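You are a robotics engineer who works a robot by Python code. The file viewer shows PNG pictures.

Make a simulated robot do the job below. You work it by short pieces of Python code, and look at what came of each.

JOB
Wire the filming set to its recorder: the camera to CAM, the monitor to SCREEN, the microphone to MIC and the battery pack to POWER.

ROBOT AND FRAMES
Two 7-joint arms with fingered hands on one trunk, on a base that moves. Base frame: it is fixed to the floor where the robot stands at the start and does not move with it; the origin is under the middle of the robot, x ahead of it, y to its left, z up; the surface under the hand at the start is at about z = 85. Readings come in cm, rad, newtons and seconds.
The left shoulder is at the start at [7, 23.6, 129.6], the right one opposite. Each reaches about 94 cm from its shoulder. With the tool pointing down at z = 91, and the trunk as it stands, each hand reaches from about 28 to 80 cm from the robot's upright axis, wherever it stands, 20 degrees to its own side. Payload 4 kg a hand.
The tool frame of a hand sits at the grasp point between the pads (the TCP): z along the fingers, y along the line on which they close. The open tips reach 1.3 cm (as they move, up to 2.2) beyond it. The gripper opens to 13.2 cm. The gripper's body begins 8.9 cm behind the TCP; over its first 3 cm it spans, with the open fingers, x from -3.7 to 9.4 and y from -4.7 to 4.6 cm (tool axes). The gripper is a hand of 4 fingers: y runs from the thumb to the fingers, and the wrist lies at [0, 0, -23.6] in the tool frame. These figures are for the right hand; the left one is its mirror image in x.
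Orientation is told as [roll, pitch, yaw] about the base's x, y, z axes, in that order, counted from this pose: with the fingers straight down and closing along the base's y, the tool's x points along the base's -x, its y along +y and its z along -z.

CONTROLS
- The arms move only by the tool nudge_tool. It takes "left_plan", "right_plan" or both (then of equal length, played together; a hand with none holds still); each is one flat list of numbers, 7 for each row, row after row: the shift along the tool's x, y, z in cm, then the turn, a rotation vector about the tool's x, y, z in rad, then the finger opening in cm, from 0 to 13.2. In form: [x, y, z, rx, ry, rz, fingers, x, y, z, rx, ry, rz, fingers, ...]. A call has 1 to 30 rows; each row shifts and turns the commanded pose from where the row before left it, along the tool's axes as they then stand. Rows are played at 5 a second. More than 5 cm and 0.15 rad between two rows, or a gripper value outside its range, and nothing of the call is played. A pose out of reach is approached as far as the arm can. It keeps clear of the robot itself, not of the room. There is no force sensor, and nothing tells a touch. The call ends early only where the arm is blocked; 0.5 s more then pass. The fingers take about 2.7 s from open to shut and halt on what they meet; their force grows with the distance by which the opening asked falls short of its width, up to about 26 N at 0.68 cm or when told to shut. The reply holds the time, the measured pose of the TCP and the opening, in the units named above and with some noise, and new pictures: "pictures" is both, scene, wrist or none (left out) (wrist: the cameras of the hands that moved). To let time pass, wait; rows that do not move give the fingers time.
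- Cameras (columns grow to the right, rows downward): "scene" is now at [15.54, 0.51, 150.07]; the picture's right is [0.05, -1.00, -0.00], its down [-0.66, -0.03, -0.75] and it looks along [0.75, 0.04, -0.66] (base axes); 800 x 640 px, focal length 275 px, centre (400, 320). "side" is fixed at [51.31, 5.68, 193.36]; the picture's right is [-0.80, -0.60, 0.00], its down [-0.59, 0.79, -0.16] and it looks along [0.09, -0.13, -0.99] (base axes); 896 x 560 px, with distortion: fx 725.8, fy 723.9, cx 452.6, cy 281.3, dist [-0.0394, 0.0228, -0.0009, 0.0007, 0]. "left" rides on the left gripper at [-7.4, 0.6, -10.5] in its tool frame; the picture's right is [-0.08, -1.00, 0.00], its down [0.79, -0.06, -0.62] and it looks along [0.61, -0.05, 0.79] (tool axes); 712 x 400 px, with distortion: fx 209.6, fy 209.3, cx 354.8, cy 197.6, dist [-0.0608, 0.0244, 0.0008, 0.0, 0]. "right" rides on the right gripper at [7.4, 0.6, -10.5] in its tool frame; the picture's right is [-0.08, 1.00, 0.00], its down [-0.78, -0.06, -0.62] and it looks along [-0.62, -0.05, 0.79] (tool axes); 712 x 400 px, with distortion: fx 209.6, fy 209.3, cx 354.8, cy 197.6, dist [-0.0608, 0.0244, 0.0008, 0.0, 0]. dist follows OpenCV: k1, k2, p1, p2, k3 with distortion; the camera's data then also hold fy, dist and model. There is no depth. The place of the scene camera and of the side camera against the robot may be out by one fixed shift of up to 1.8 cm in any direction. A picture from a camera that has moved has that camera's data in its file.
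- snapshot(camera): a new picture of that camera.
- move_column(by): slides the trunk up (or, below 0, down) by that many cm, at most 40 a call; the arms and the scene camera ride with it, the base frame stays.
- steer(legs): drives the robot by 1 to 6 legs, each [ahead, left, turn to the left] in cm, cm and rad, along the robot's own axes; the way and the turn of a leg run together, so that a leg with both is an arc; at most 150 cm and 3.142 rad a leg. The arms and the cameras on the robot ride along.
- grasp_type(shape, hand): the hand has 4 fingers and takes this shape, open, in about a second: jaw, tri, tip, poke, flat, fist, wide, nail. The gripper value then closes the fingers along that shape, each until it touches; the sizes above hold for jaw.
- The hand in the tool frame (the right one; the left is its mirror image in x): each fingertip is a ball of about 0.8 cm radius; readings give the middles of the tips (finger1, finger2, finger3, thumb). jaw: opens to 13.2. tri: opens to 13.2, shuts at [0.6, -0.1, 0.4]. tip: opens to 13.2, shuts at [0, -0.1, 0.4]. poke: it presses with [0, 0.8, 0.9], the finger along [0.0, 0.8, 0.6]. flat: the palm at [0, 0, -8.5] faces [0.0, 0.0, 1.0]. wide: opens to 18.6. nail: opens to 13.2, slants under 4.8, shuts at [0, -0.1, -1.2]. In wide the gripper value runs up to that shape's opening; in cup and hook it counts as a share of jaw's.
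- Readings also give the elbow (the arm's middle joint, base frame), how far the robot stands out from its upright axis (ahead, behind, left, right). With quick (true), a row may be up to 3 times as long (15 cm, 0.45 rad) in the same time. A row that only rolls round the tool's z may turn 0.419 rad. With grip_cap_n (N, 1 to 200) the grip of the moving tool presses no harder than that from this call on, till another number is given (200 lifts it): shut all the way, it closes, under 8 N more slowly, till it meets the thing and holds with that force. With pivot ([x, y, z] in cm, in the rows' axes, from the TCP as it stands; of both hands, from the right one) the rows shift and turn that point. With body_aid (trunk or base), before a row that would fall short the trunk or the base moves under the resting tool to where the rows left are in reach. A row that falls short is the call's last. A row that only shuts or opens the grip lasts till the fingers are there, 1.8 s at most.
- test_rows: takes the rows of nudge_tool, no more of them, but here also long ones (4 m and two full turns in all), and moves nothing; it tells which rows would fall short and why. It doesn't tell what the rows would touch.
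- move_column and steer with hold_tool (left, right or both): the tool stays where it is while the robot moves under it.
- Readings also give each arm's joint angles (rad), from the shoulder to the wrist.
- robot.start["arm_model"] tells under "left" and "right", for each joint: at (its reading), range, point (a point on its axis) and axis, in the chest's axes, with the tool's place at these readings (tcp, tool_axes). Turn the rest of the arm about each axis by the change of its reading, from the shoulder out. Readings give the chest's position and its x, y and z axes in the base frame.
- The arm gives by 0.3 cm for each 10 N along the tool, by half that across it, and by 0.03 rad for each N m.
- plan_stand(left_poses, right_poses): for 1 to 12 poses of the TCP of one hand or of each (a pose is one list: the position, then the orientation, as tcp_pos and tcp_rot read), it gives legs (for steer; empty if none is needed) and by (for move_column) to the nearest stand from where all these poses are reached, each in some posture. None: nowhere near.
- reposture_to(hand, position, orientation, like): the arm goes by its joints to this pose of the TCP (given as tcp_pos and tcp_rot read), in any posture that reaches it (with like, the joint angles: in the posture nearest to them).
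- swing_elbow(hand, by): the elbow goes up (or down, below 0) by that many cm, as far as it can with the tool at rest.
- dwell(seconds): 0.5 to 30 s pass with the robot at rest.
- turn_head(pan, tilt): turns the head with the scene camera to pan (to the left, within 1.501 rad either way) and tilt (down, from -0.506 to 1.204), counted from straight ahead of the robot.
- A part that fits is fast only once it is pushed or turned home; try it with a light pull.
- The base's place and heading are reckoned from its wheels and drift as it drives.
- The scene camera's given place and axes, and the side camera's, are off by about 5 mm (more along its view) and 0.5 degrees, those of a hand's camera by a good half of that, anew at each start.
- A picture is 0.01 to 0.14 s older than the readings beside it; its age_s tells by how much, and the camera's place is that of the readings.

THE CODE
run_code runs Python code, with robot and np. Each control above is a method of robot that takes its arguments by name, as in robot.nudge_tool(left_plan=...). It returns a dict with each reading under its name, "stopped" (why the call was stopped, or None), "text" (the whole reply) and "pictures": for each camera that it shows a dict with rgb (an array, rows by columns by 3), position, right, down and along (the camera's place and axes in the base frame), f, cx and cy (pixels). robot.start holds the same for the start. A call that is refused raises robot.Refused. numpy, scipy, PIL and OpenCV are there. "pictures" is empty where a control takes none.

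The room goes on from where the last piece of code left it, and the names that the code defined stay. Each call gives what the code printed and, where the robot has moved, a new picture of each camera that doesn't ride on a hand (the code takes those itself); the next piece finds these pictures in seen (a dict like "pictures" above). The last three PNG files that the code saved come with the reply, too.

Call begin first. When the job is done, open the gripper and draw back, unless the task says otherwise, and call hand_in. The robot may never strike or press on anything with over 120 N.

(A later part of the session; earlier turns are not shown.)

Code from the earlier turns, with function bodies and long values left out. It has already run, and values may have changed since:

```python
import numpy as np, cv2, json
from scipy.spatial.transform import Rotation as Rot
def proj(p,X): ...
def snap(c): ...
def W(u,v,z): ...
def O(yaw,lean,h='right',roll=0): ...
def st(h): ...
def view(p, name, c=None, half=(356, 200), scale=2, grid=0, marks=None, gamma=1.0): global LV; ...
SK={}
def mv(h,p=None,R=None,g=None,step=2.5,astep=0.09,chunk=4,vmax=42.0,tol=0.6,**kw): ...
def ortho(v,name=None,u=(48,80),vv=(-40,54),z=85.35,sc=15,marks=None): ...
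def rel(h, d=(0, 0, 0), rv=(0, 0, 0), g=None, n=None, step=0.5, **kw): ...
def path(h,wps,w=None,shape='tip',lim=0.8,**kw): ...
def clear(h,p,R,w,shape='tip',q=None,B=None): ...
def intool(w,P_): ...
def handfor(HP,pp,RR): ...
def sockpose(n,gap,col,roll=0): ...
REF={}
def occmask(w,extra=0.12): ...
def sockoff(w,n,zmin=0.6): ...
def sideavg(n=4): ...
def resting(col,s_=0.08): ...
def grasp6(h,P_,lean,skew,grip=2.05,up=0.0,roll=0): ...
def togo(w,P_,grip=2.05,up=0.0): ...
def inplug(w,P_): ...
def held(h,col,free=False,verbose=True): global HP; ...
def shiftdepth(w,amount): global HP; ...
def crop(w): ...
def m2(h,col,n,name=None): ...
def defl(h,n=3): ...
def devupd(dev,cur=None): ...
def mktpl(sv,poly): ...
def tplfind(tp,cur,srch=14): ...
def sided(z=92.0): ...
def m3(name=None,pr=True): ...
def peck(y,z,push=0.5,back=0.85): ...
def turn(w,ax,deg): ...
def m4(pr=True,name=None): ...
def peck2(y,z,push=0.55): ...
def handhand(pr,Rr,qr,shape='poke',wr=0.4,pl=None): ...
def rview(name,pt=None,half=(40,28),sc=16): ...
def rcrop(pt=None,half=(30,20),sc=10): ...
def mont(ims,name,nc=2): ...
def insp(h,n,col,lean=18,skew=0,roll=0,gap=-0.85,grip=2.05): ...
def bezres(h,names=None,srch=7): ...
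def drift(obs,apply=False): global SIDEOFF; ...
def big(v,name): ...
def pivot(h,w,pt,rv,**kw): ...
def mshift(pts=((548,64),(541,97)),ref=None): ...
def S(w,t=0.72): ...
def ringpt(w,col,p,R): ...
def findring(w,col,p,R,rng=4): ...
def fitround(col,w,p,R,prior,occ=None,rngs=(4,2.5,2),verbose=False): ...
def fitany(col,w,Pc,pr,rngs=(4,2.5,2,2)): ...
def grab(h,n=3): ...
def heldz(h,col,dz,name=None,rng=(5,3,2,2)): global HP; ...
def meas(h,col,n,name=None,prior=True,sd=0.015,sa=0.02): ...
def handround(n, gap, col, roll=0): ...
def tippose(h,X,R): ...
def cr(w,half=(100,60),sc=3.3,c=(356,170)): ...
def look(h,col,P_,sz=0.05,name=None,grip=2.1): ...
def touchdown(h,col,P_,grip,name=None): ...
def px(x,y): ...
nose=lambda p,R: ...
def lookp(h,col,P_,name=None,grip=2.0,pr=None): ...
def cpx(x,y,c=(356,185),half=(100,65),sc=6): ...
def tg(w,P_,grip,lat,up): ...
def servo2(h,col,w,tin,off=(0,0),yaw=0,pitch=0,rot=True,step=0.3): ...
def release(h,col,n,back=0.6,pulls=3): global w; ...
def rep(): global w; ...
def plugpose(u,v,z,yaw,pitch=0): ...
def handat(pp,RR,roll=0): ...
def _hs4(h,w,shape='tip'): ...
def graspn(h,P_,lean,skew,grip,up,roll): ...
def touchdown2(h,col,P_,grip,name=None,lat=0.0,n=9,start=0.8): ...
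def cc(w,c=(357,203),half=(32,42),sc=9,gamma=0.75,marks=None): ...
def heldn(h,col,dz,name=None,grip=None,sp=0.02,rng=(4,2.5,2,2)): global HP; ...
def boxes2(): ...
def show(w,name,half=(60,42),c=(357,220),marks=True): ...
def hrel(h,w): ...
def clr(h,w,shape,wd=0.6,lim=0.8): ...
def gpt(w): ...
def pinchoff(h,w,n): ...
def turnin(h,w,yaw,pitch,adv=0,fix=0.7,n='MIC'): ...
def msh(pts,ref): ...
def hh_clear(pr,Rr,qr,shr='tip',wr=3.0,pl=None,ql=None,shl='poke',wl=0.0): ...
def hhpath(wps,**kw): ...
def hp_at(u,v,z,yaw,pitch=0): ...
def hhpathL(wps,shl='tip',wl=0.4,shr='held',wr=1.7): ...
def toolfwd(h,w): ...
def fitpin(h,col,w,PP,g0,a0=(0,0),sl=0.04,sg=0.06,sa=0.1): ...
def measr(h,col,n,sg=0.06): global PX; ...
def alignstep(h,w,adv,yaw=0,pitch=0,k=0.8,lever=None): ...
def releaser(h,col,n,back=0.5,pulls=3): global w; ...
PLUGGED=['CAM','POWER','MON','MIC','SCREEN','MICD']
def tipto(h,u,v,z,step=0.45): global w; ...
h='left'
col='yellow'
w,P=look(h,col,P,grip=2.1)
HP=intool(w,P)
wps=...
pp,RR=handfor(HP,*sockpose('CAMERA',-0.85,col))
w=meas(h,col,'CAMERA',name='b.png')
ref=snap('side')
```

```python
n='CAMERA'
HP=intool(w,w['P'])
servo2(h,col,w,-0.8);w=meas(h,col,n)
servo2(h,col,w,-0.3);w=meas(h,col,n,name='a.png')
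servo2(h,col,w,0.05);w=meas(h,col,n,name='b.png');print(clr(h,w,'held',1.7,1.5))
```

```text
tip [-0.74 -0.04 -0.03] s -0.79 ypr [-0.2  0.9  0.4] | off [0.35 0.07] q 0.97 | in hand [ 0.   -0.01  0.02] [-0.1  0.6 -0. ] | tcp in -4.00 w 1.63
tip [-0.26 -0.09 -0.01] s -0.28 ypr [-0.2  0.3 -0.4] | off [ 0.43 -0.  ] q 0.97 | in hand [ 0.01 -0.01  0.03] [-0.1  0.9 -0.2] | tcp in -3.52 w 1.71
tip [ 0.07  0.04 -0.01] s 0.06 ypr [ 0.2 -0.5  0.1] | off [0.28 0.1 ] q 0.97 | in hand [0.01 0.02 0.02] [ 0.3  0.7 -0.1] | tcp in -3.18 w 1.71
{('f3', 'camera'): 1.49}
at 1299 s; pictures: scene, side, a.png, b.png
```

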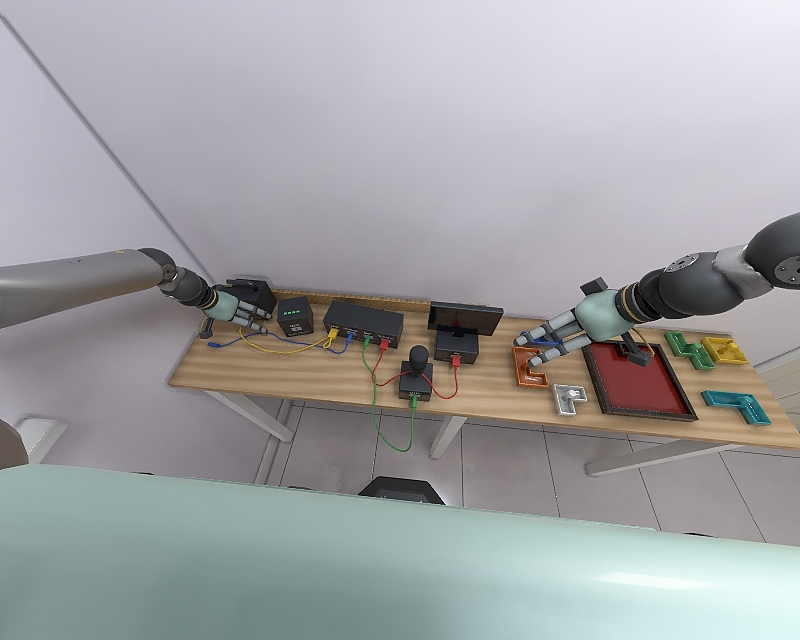

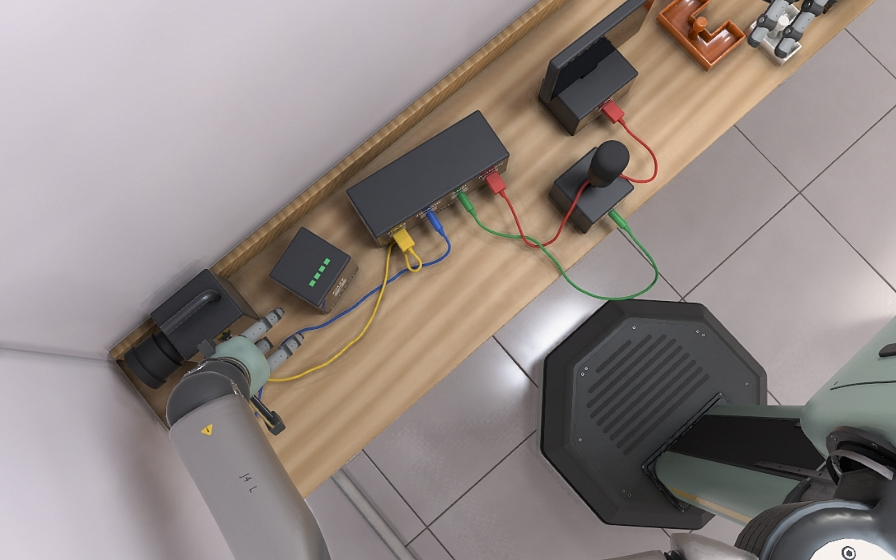

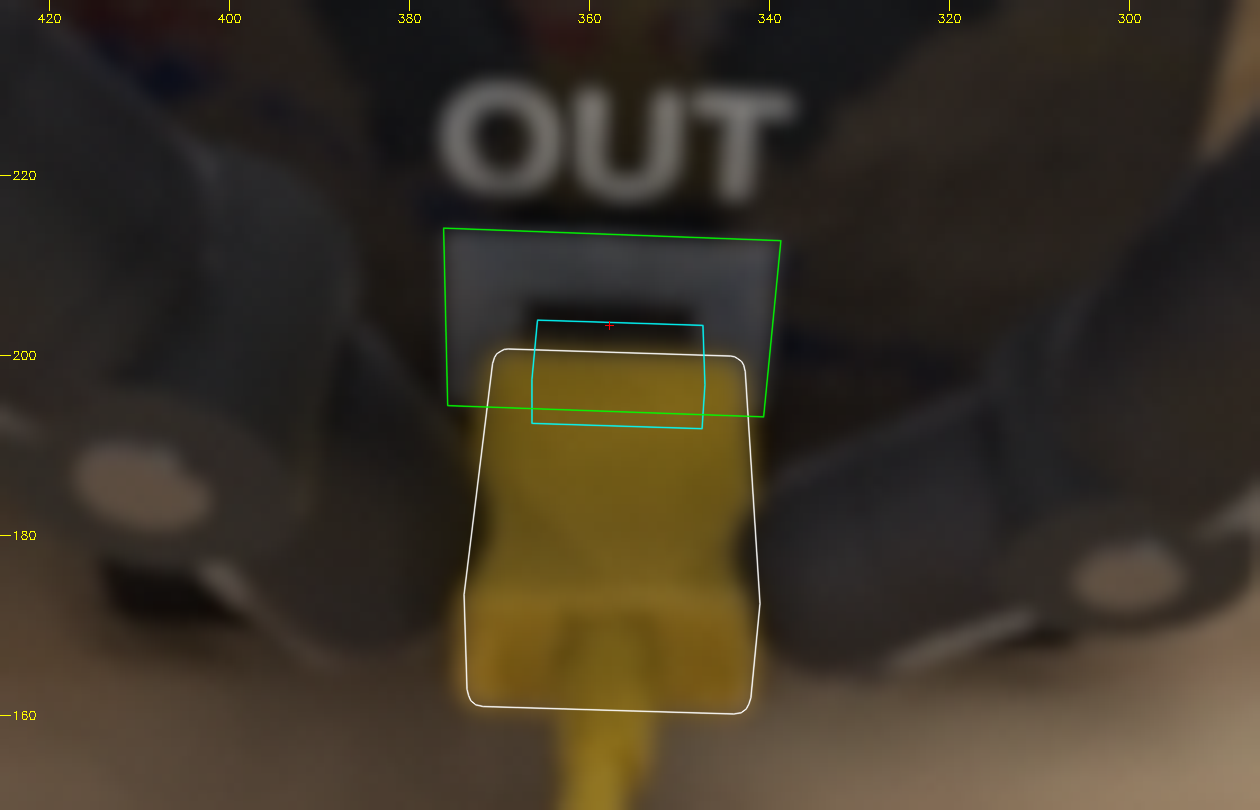

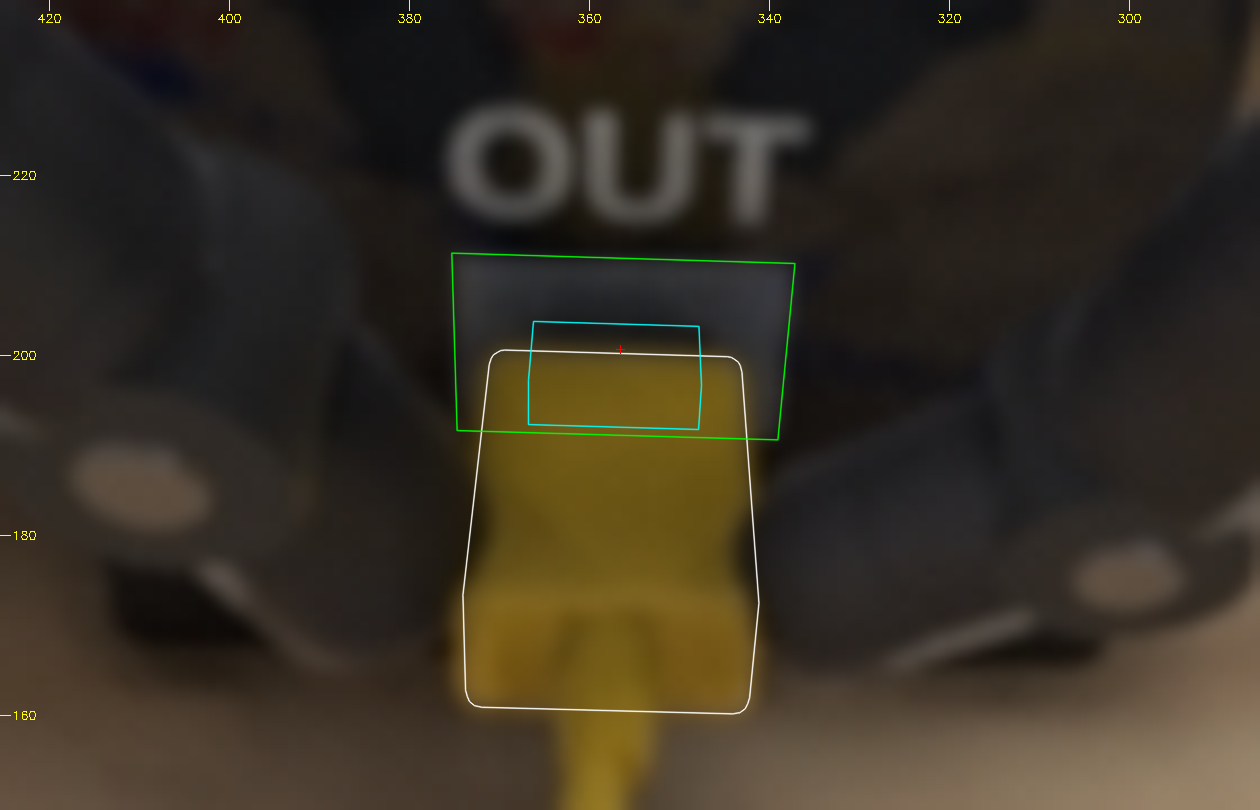

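```python
Rs=w['Rs'];pts=[(208,270),(303,229)]
rel(h,Rs[:,0]*0.18,grip_cap_n=23,n=2);w=meas(h,col,n)
for i in range(3):
    rel(h,Rs[:,0]*0.18);w=meas(h,col,n,name='b.png');print(msh(pts,ref))
    if abs(w['a'][0])>5 or abs(w['a'][1])>7: break
```

```text
tip [0.03 0.05 0.01] s 0.05 ypr [ 0.4 -3.1  0.4] | off [ 0.43 -0.02] q 0.96 | in hand [-0.06  0.05 -0.08] [ 0.4 -1.9  0.1] | tcp in -3.14 w 1.71
tip [ 0.16  0.01 -0.01] s 0.14 ypr [-0.  -3.5  0.2] | off [ 0.36 -0.02] q 0.95 | in hand [-0.07  0.03 -0.09] [ 0.1 -2.2 -0.1] | tcp in -3.01 w 1.67
[[-0.0, -0.0], [0.0, 0.0]]
tip [ 0.23  0.01 -0.03] s 0.19 ypr [-0.3 -3.1  0.4] | off [ 0.31 -0.09] q 0.94 | in hand [-0.07  0.01 -0.08] [-0.2 -1.8  0.1] | tcp in -2.93 w 1.68
[[-0.0, -0.0], [0.0, -0.0]]
tip [ 0.49 -0.02 -0.14] s 0.30 ypr [-0.3 -2.7  0.4] | off [0.35 0.04] q 0.94 | in hand [-0.06  0.01 -0.08] [-0.3 -1.4  0. ] | tcp in -2.68 w 1.68
[[-0.0, -0.0], [0.0, -0.0]]
at 1304 s; pictures: scene, side, b.png
```

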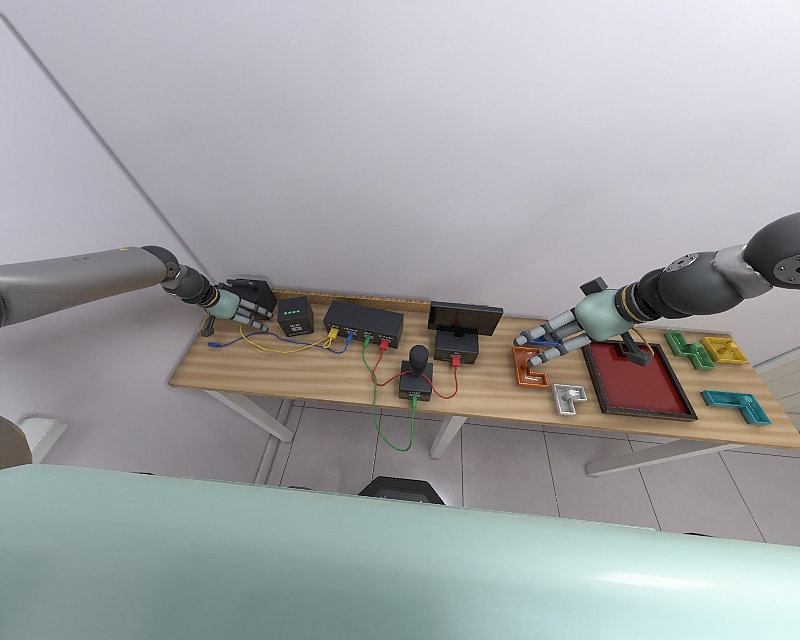

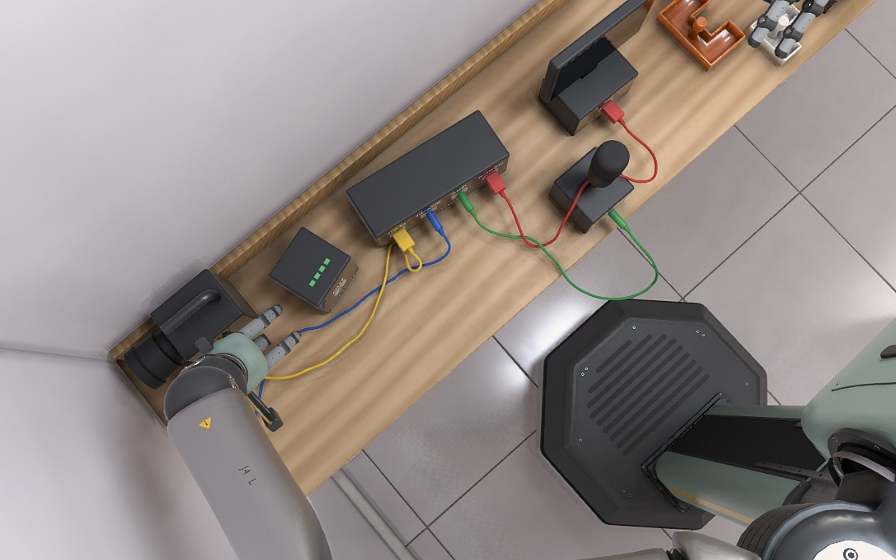

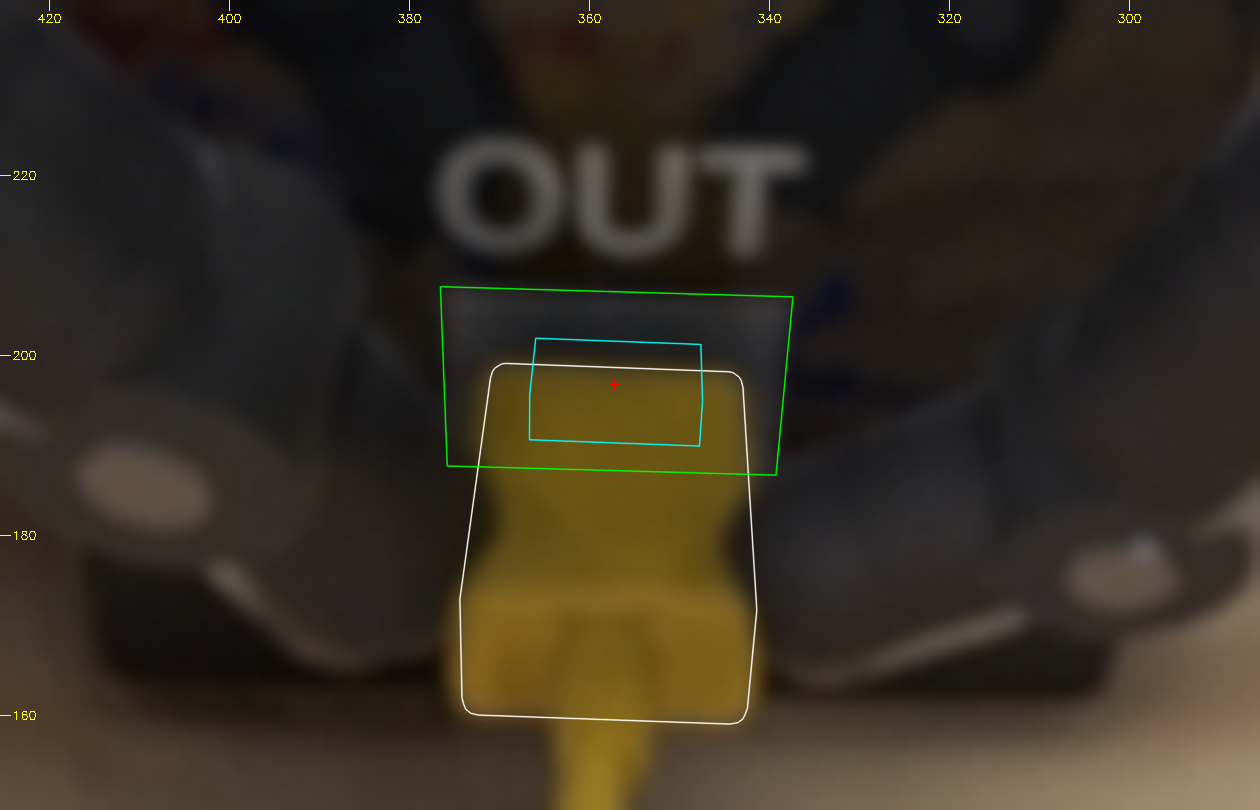

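```python
for i in range(5):
    rel(h,Rs[:,0]*0.18);w=meas(h,col,n,name='b.png');m=msh(pts,ref);print(m)
    if abs(w['a'][0])>5 or abs(w['a'][1])>8 or w['s']>0.75 or (m[0] and np.hypot(*m[0])>0.3): break
```

```text
tip [ 0.59 -0.01 -0.18] s 0.35 ypr [-0.3 -3.3  0. ] | off [0.27 0.1 ] q 0.93 | in hand [-0.08  0.01 -0.1 ] [-0.3 -1.8 -0.2] | tcp in -2.56 w 1.68
[[-0.01, -0.0], [-0.0, 0.0]]
tip [ 0.64 -0.01 -0.19] s 0.38 ypr [-0.3 -2.7  0.1] | off [0.26 0.11] q 0.93 | in hand [-0.07  0.   -0.08] [-0.2 -1.2 -0.2] | tcp in -2.52 w 1.68
[[-0.0, -0.0], [0.0, -0.0]]
tip [ 0.66 -0.02 -0.17] s 0.44 ypr [-0.2 -2.  -0.1] | off [0.35 0.09] q 0.92 | in hand [-0.06  0.01 -0.06] [-0.1 -0.4 -0.3] | tcp in -2.51 w 1.71
[[-0.01, -0.0], [0.0, -0.0]]
tip [ 0.95 -0.03 -0.16] s 0.74 ypr [-0.1 -3.2 -0.1] | off [0.34 0.07] q 0.91 | in hand [-0.07  0.   -0.08] [-0.  -1.6 -0.4] | tcp in -2.21 w 1.68
[[-0.0, -0.0], [0.0, -0.0]]
tip [ 0.99 -0.04 -0.19] s 0.75 ypr [-0.4 -2.1 -0.1] | off [0.34 0.08] q 0.91 | in hand [-0.05 -0.01 -0.05] [-0.3 -0.5 -0.4] | tcp in -2.18 w 1.72
[[-0.01, -0.01], [0.0, -0.0]]
at 1309 s; pictures: scene, side, b.png
```

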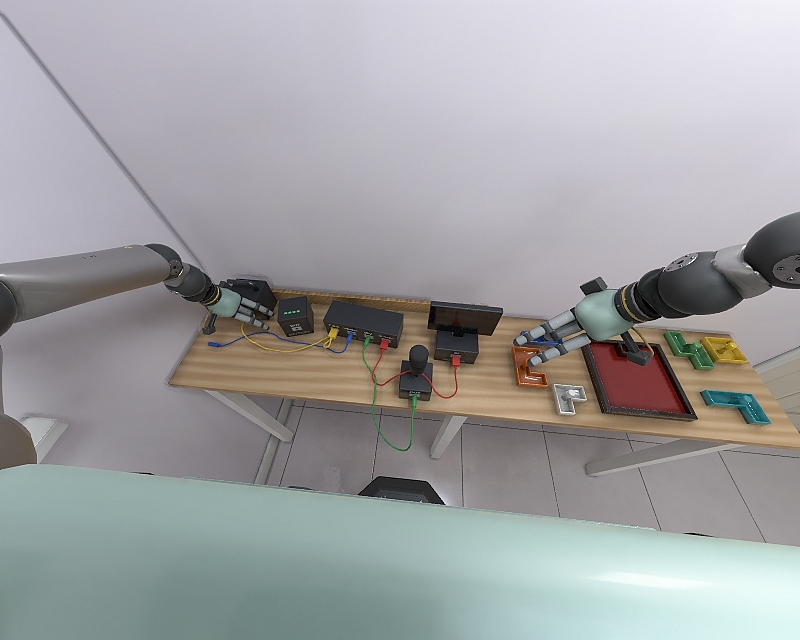

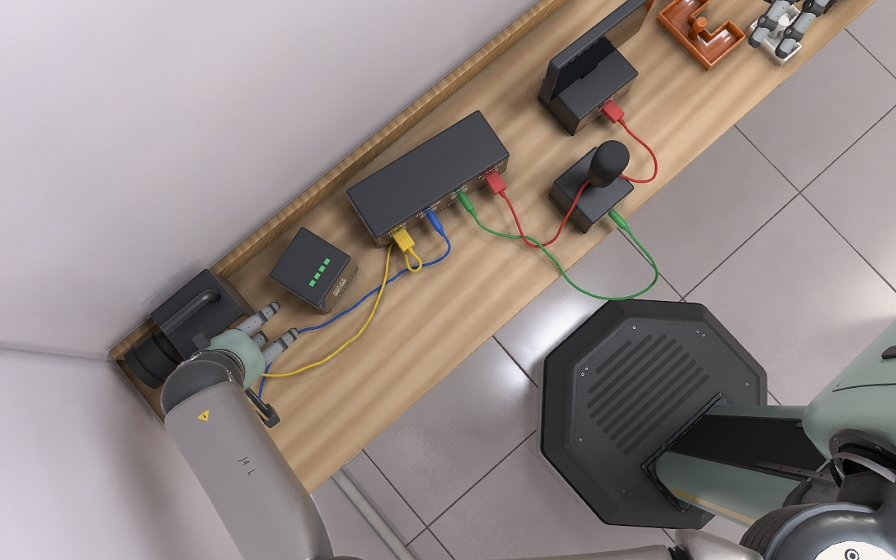

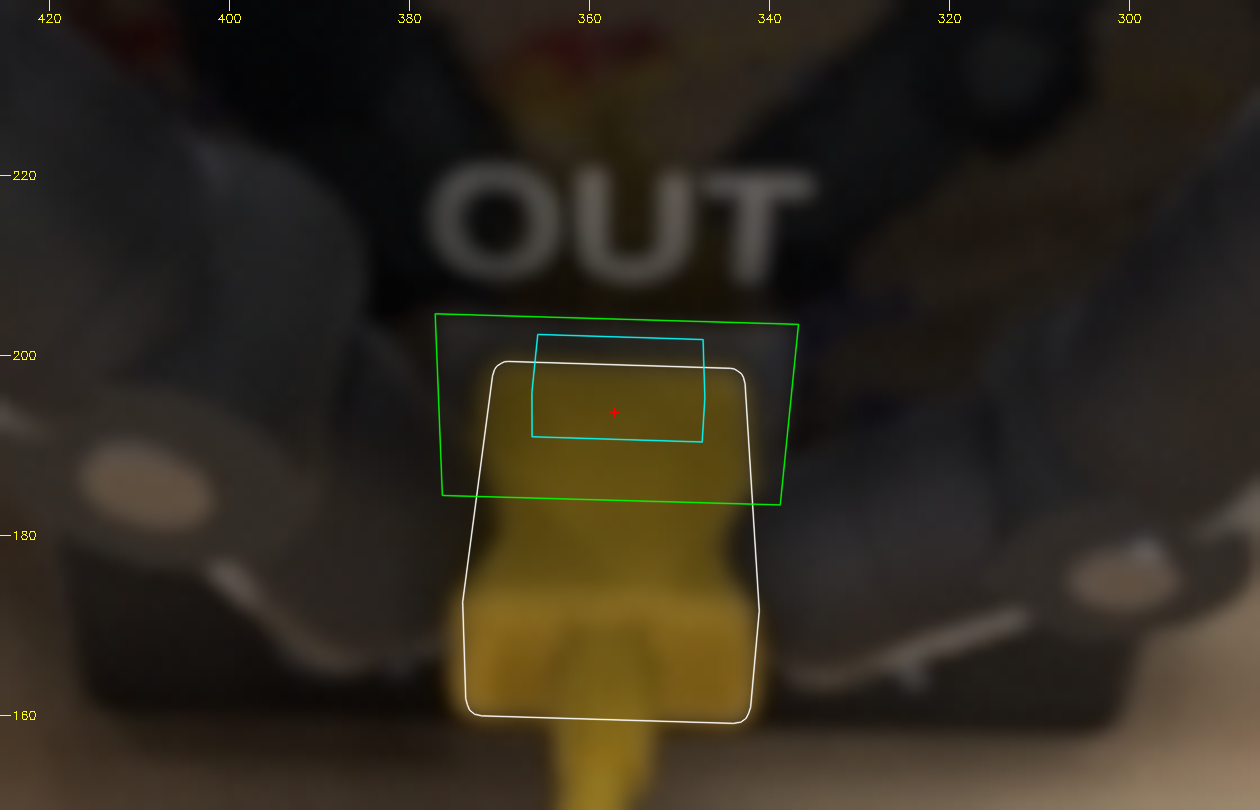

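```python
for i in range(2):
    rel(h,Rs[:,0]*0.16);w=meas(h,col,n,name='a.png');m=msh(pts,ref);print(m)
    if (m[0] and np.hypot(*m[0])>0.1): break
release(h,col,n,back=0.9)
w=meas(h,col,n,name='b.png',sd=0.3);print(msh(pts,ref),clr(h,w,'tip',2.7,1.5))
```

```text
tip [ 1.06 -0.03 -0.21] s 0.79 ypr [-0.1 -1.9 -0.1] | off [0.34 0.13] q 0.91 | in hand [-0.05 -0.01 -0.06] [ 0.1 -0.2 -0.5] | tcp in -2.11 w 1.72
[[-0.0, -0.0], [0.0, 0.0]]
tip [ 1.09 -0.02 -0.23] s 0.79 ypr [-0.1 -1.4 -0.2] | off [0.33 0.13] q 0.92 | in hand [-0.05 -0.   -0.05] [-0.1  0.4 -0.6] | tcp in -2.09 w 1.72
[[-0.01, -0.01], [0.0, -0.0]]
tip [ 0.8  -0.05 -0.01] s 0.79 ypr [-0.5 -2.2 -0.2] | off [ 0.4  -0.08] q 0.90 | in hand [-0.04  0.01 -0.04] [-0.4 -0.9 -0.5] | tcp in -2.39 w 1.67
tip [ 0.69 -0.04  0.01] s 0.71 ypr [-0.5 -4.3 -0.3] | off [0.25 0.01] q 0.91 | in hand [-0.25  0.05  0.03] [-0.4 -3.1 -0.5] | tcp in -2.29 w 1.61
tip [ 0.72 -0.05 -0.03] s 0.68 ypr [-0.3 -3.6 -0.1] | off [0.39 0.09] q 0.91 | in hand [-0.08  0.04  0.02] [-0.3 -2.5 -0.3] | tcp in -2.43 w 1.6
tip [ 0.69 -0.03  0.05] s 0.75 ypr [-0.3 -3.1 -0.5] | off [0.25 0.09] q 0.88 | in hand [ 0.17  0.04 -0.03] [-0.1 -2.2 -0.7] | tcp in -2.72 w 1.57
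tip [ 0.66 -0.05  0.03] s 0.70 ypr [-0.3 -3.3 -0.5] | off [0.28 0.12] q 0.91 | in hand [ 0.14  0.04 -0.01] [-0.1 -2.3 -0.7] | tcp in -2.72 w 1.57
[[-0.01, -0.01], [0.0, 0.0]] {('f3', 'bat'): 0.53}
at 1317 s; pictures: scene, side, a.png, b.png
```

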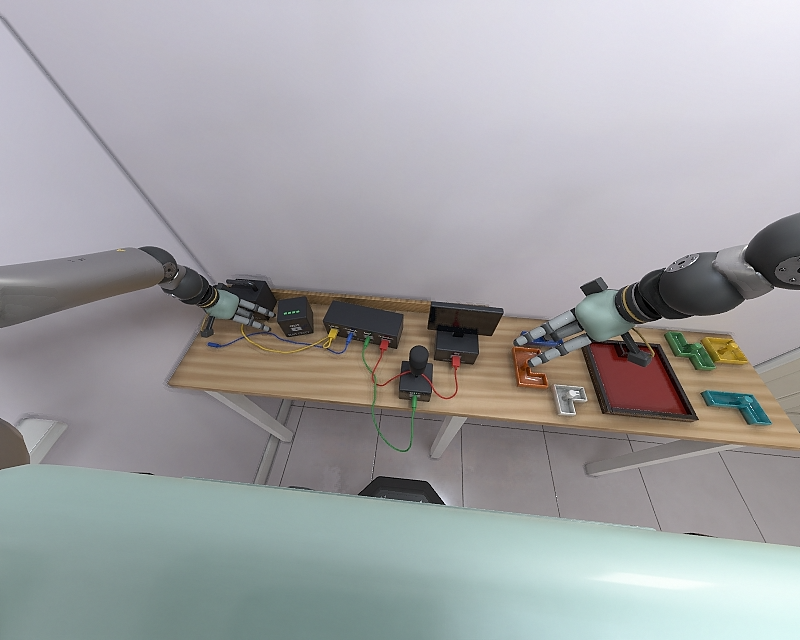

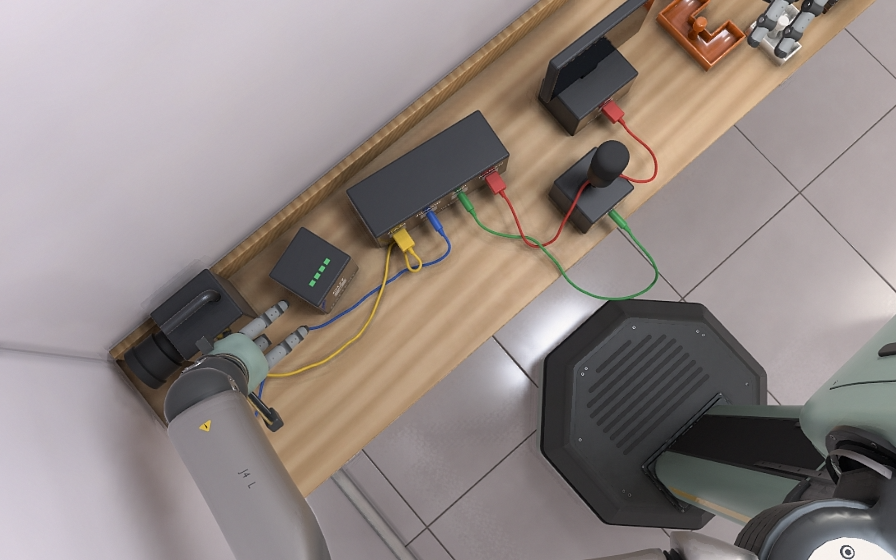

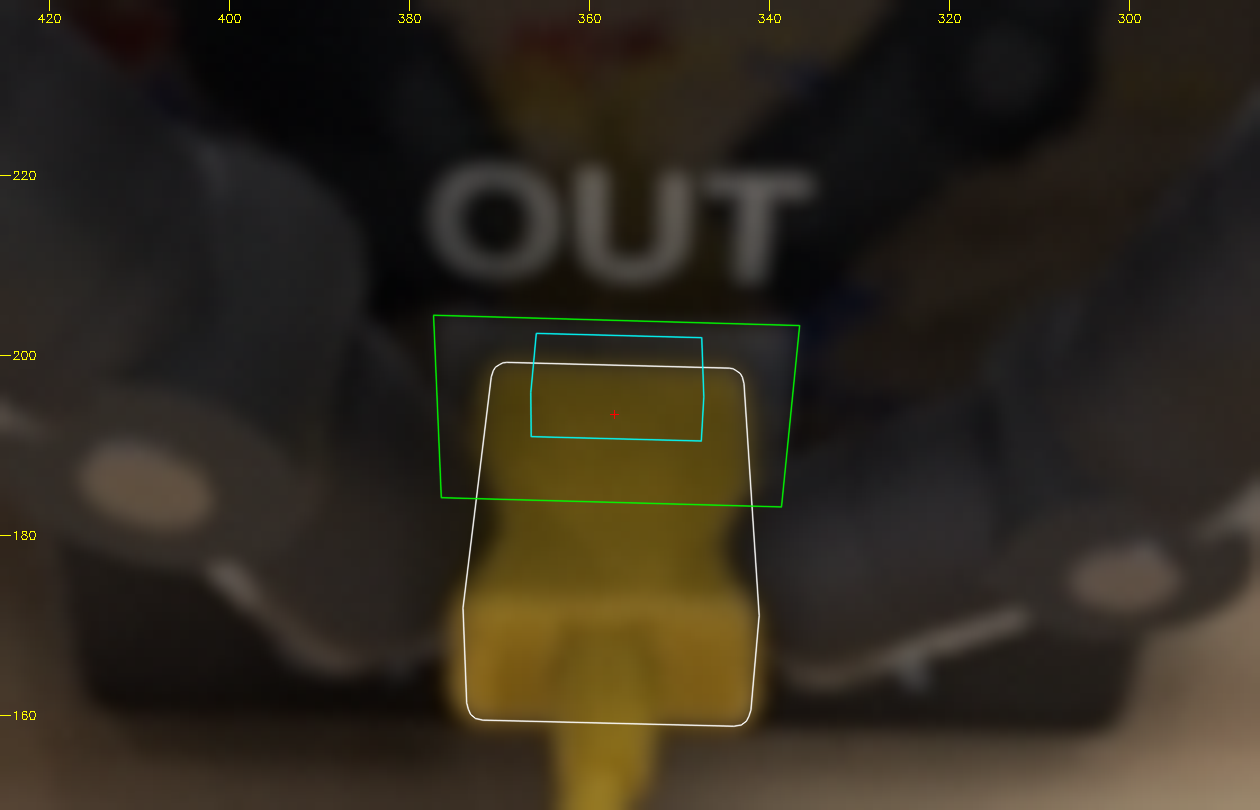

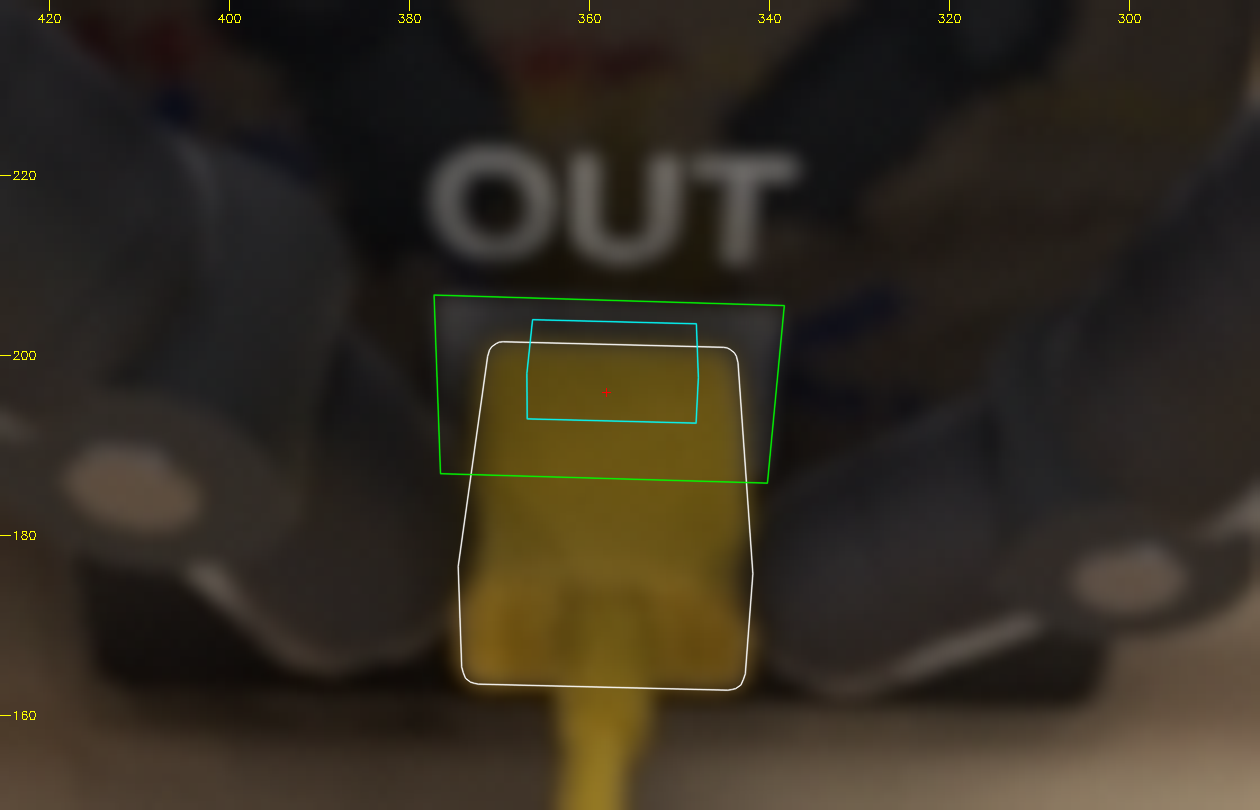

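```python
rel(h,-Rs[:,0]*0.25);w=meas(h,col,n,sd=0.3)
rel(h,g=2.7,n=3,grip_cap_n=5)
rel(h,-Rs[:,0]*1.0+[0,0,0.8],step=0.4)
rel(h,-Rs[:,0]*1.5+[0,0,3.0],step=0.7)
PLUGGED.append('CAMERA')
w=grab(h);big(w,'a.png')
X,yw=SK[n];Pc=sockpose(n,-0.85,col);Pc=(Pc[0]+Rs[:,1]*0.33,Pc[1])
Pf=fitany(col,w,Pc,lambda pp,RR:np.r_[(pp[2]-X[2])/0.03,Rot.from_matrix(Pc[1].T@RR).as_rotvec()/0.02])
print(Rs.T@(Pf[0]-X),sockoff(w,n))
c=proj(w,X).ravel();view(w,'b.png',c,(60,42),10,20,marks=None,gamma=0.7);print(msh(pts,ref));st(h)
```

```text
tip [ 0.51 -0.05  0.11] s 0.67 ypr [ 0.  -2.7 -0.5] | off [0.23 0.01] q 0.92 | in hand [0.36 0.03 0.04] [ 0.1 -1.4 -0.7] | tcp in -3.08 w 1.54
[0.041 0.177 0.037] (array([0.225, 0.2  ]), np.float64(0.9413109197538256))
[[-0.01, -0.01], [0.0, -0.0]]
left uvz [70.02 35.43 93.88] yaw -4.4 lean 15.8 roll -0.6 w 2.62 elbow [ 37.  37. 138.] q [1.459, 1.199, -1.993, 1.384, -0.768, 0.028, 0.136] chest [ 15.3 -17.8 141.2]
at 1323 s; pictures: scene, side, a.png, b.png
```

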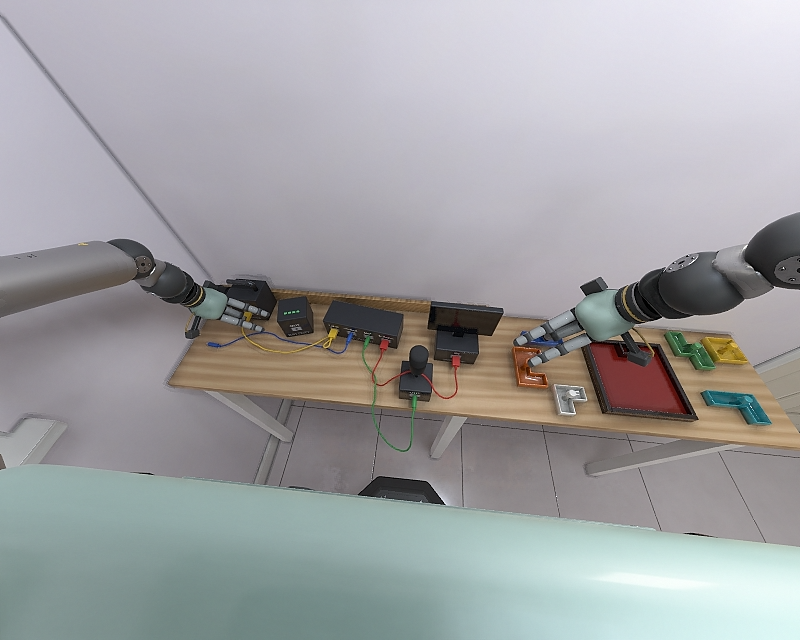

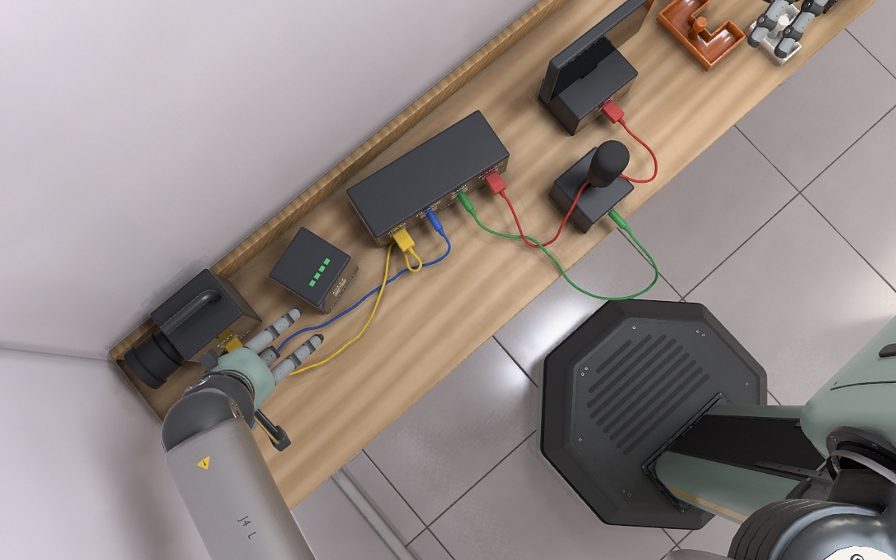

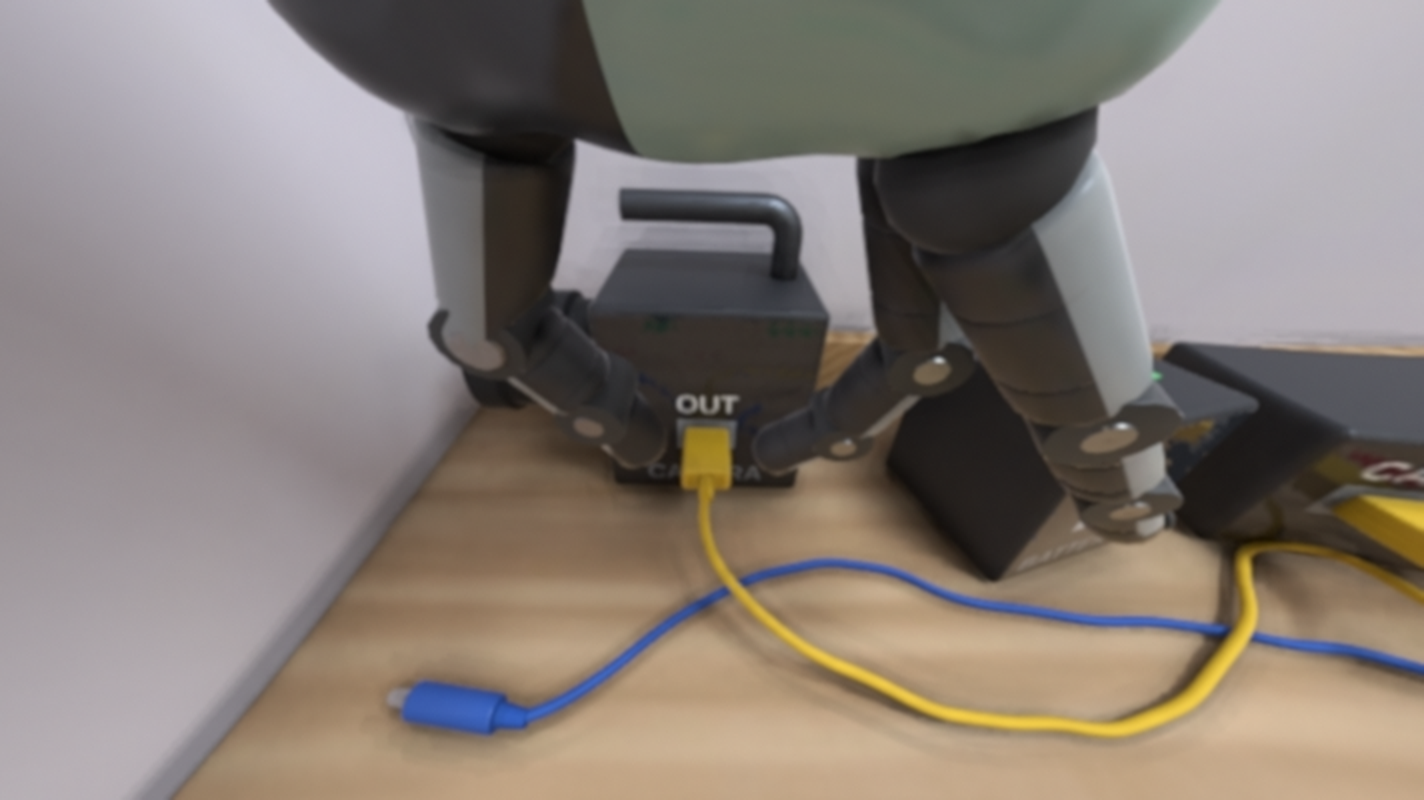

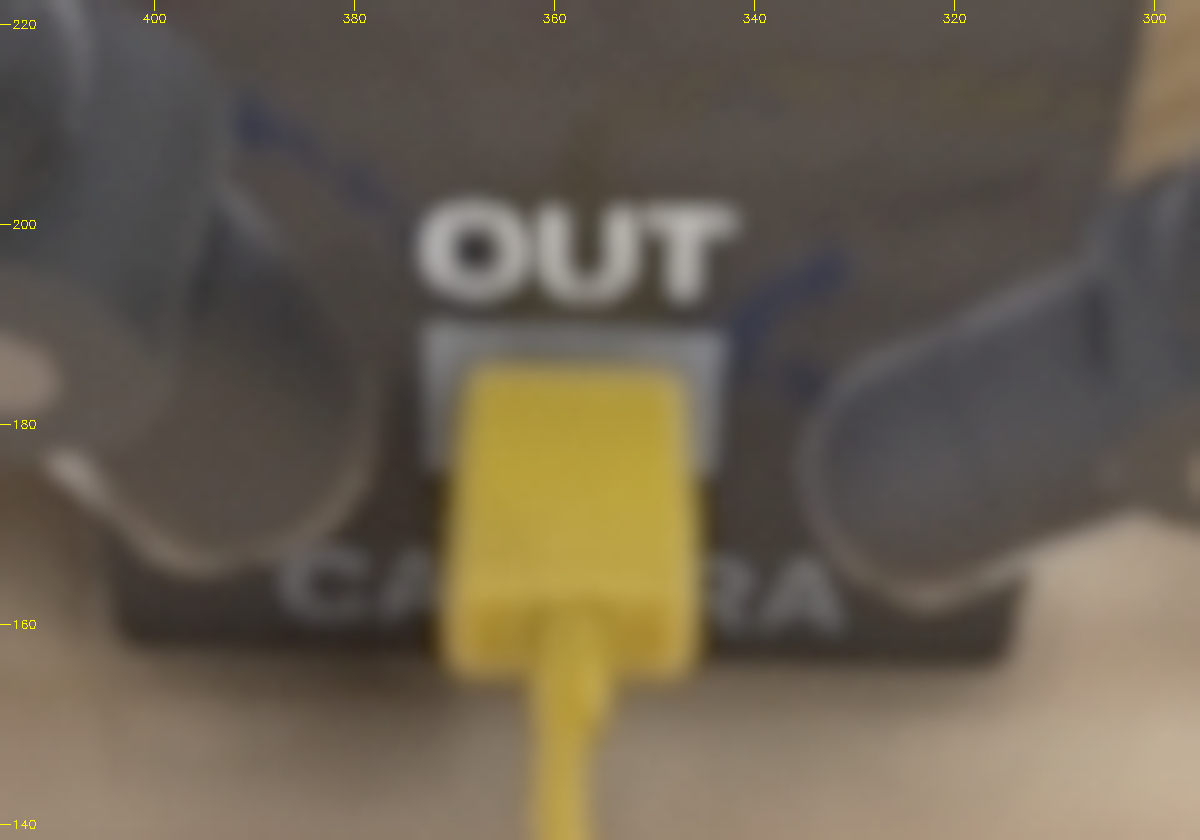

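```python
wA=w
wps=[(W(66,35,100),O(0,10,h)),(W(60,22,104),O(40,10,h))]
print(path(h,wps,2.7,lim=1.5));hhpathL(wps)
```

```text
clear left [] jmargin 0.13
every row is in reach
True
hand-hand, elbow v [(33.1, 'upper', 'upper', 38), (33.1, 'upper', 'upper', 38)]
at 1323 s; pictures: scene, side
```

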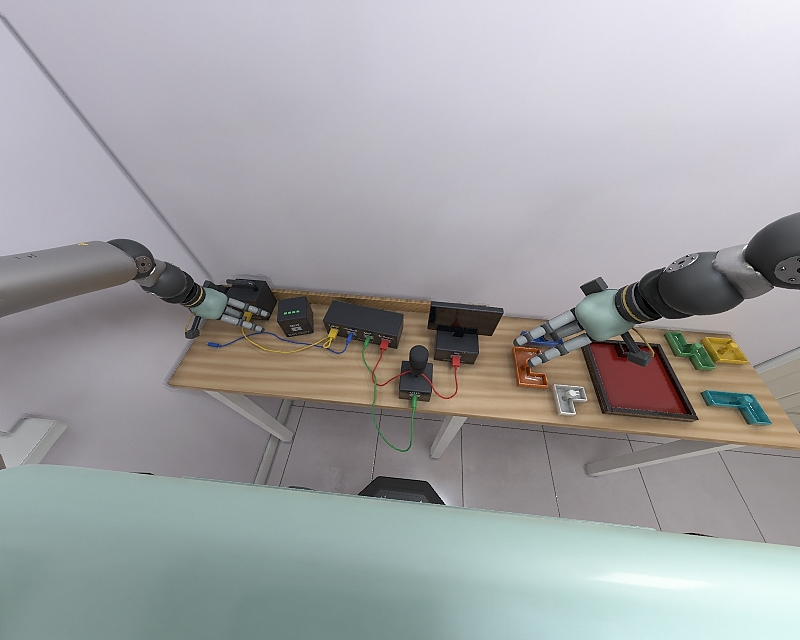

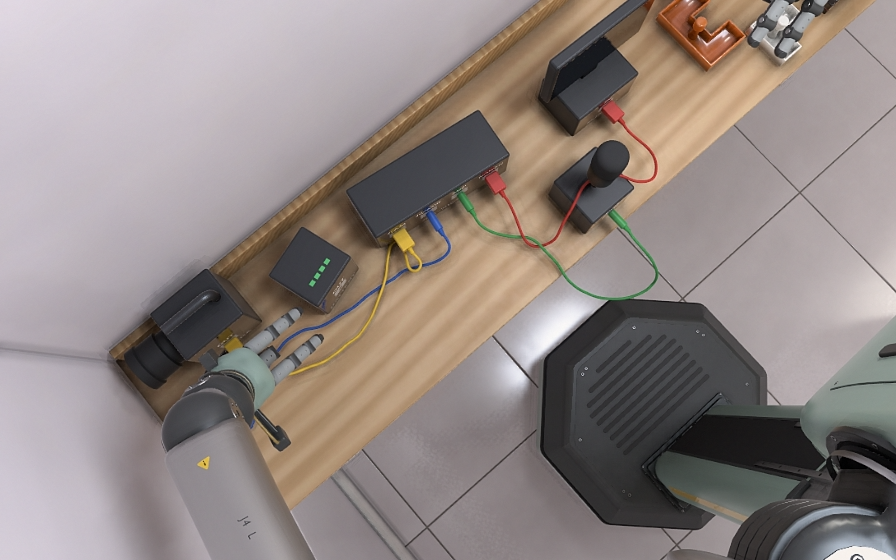

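```python
wps=[(W(66,34,98),O(0,16,h)),(W(63,20,99),O(50,25,h))]
print(path(h,wps,2.7,lim=1.5));hhpathL(wps)
for x in wps: mv(h,*x)
st(h)
w=grab(h);wB=w;big(w,'a.png')
s=sideavg(4);sB=s;ortho(s,'b.png',(48,86),(-4,54),85.25,22)
```

```text
clear left [] jmargin 0.12
every row is in reach
True
hand-hand, elbow v [(33.1, 'upper', 'upper', 39), (33.1, 'upper', 'upper', 33)]
left uvz [62.97 19.91 98.94] yaw 50.0 lean 25.1 roll 0.1 w 2.62 elbow [ 43.  33. 139.] q [1.461, 0.998, -1.909, 1.993, -1.332, -0.649, 1.888] chest [ 15.3 -18.  142.1]
at 1329 s; pictures: scene, side, a.png, b.png
```

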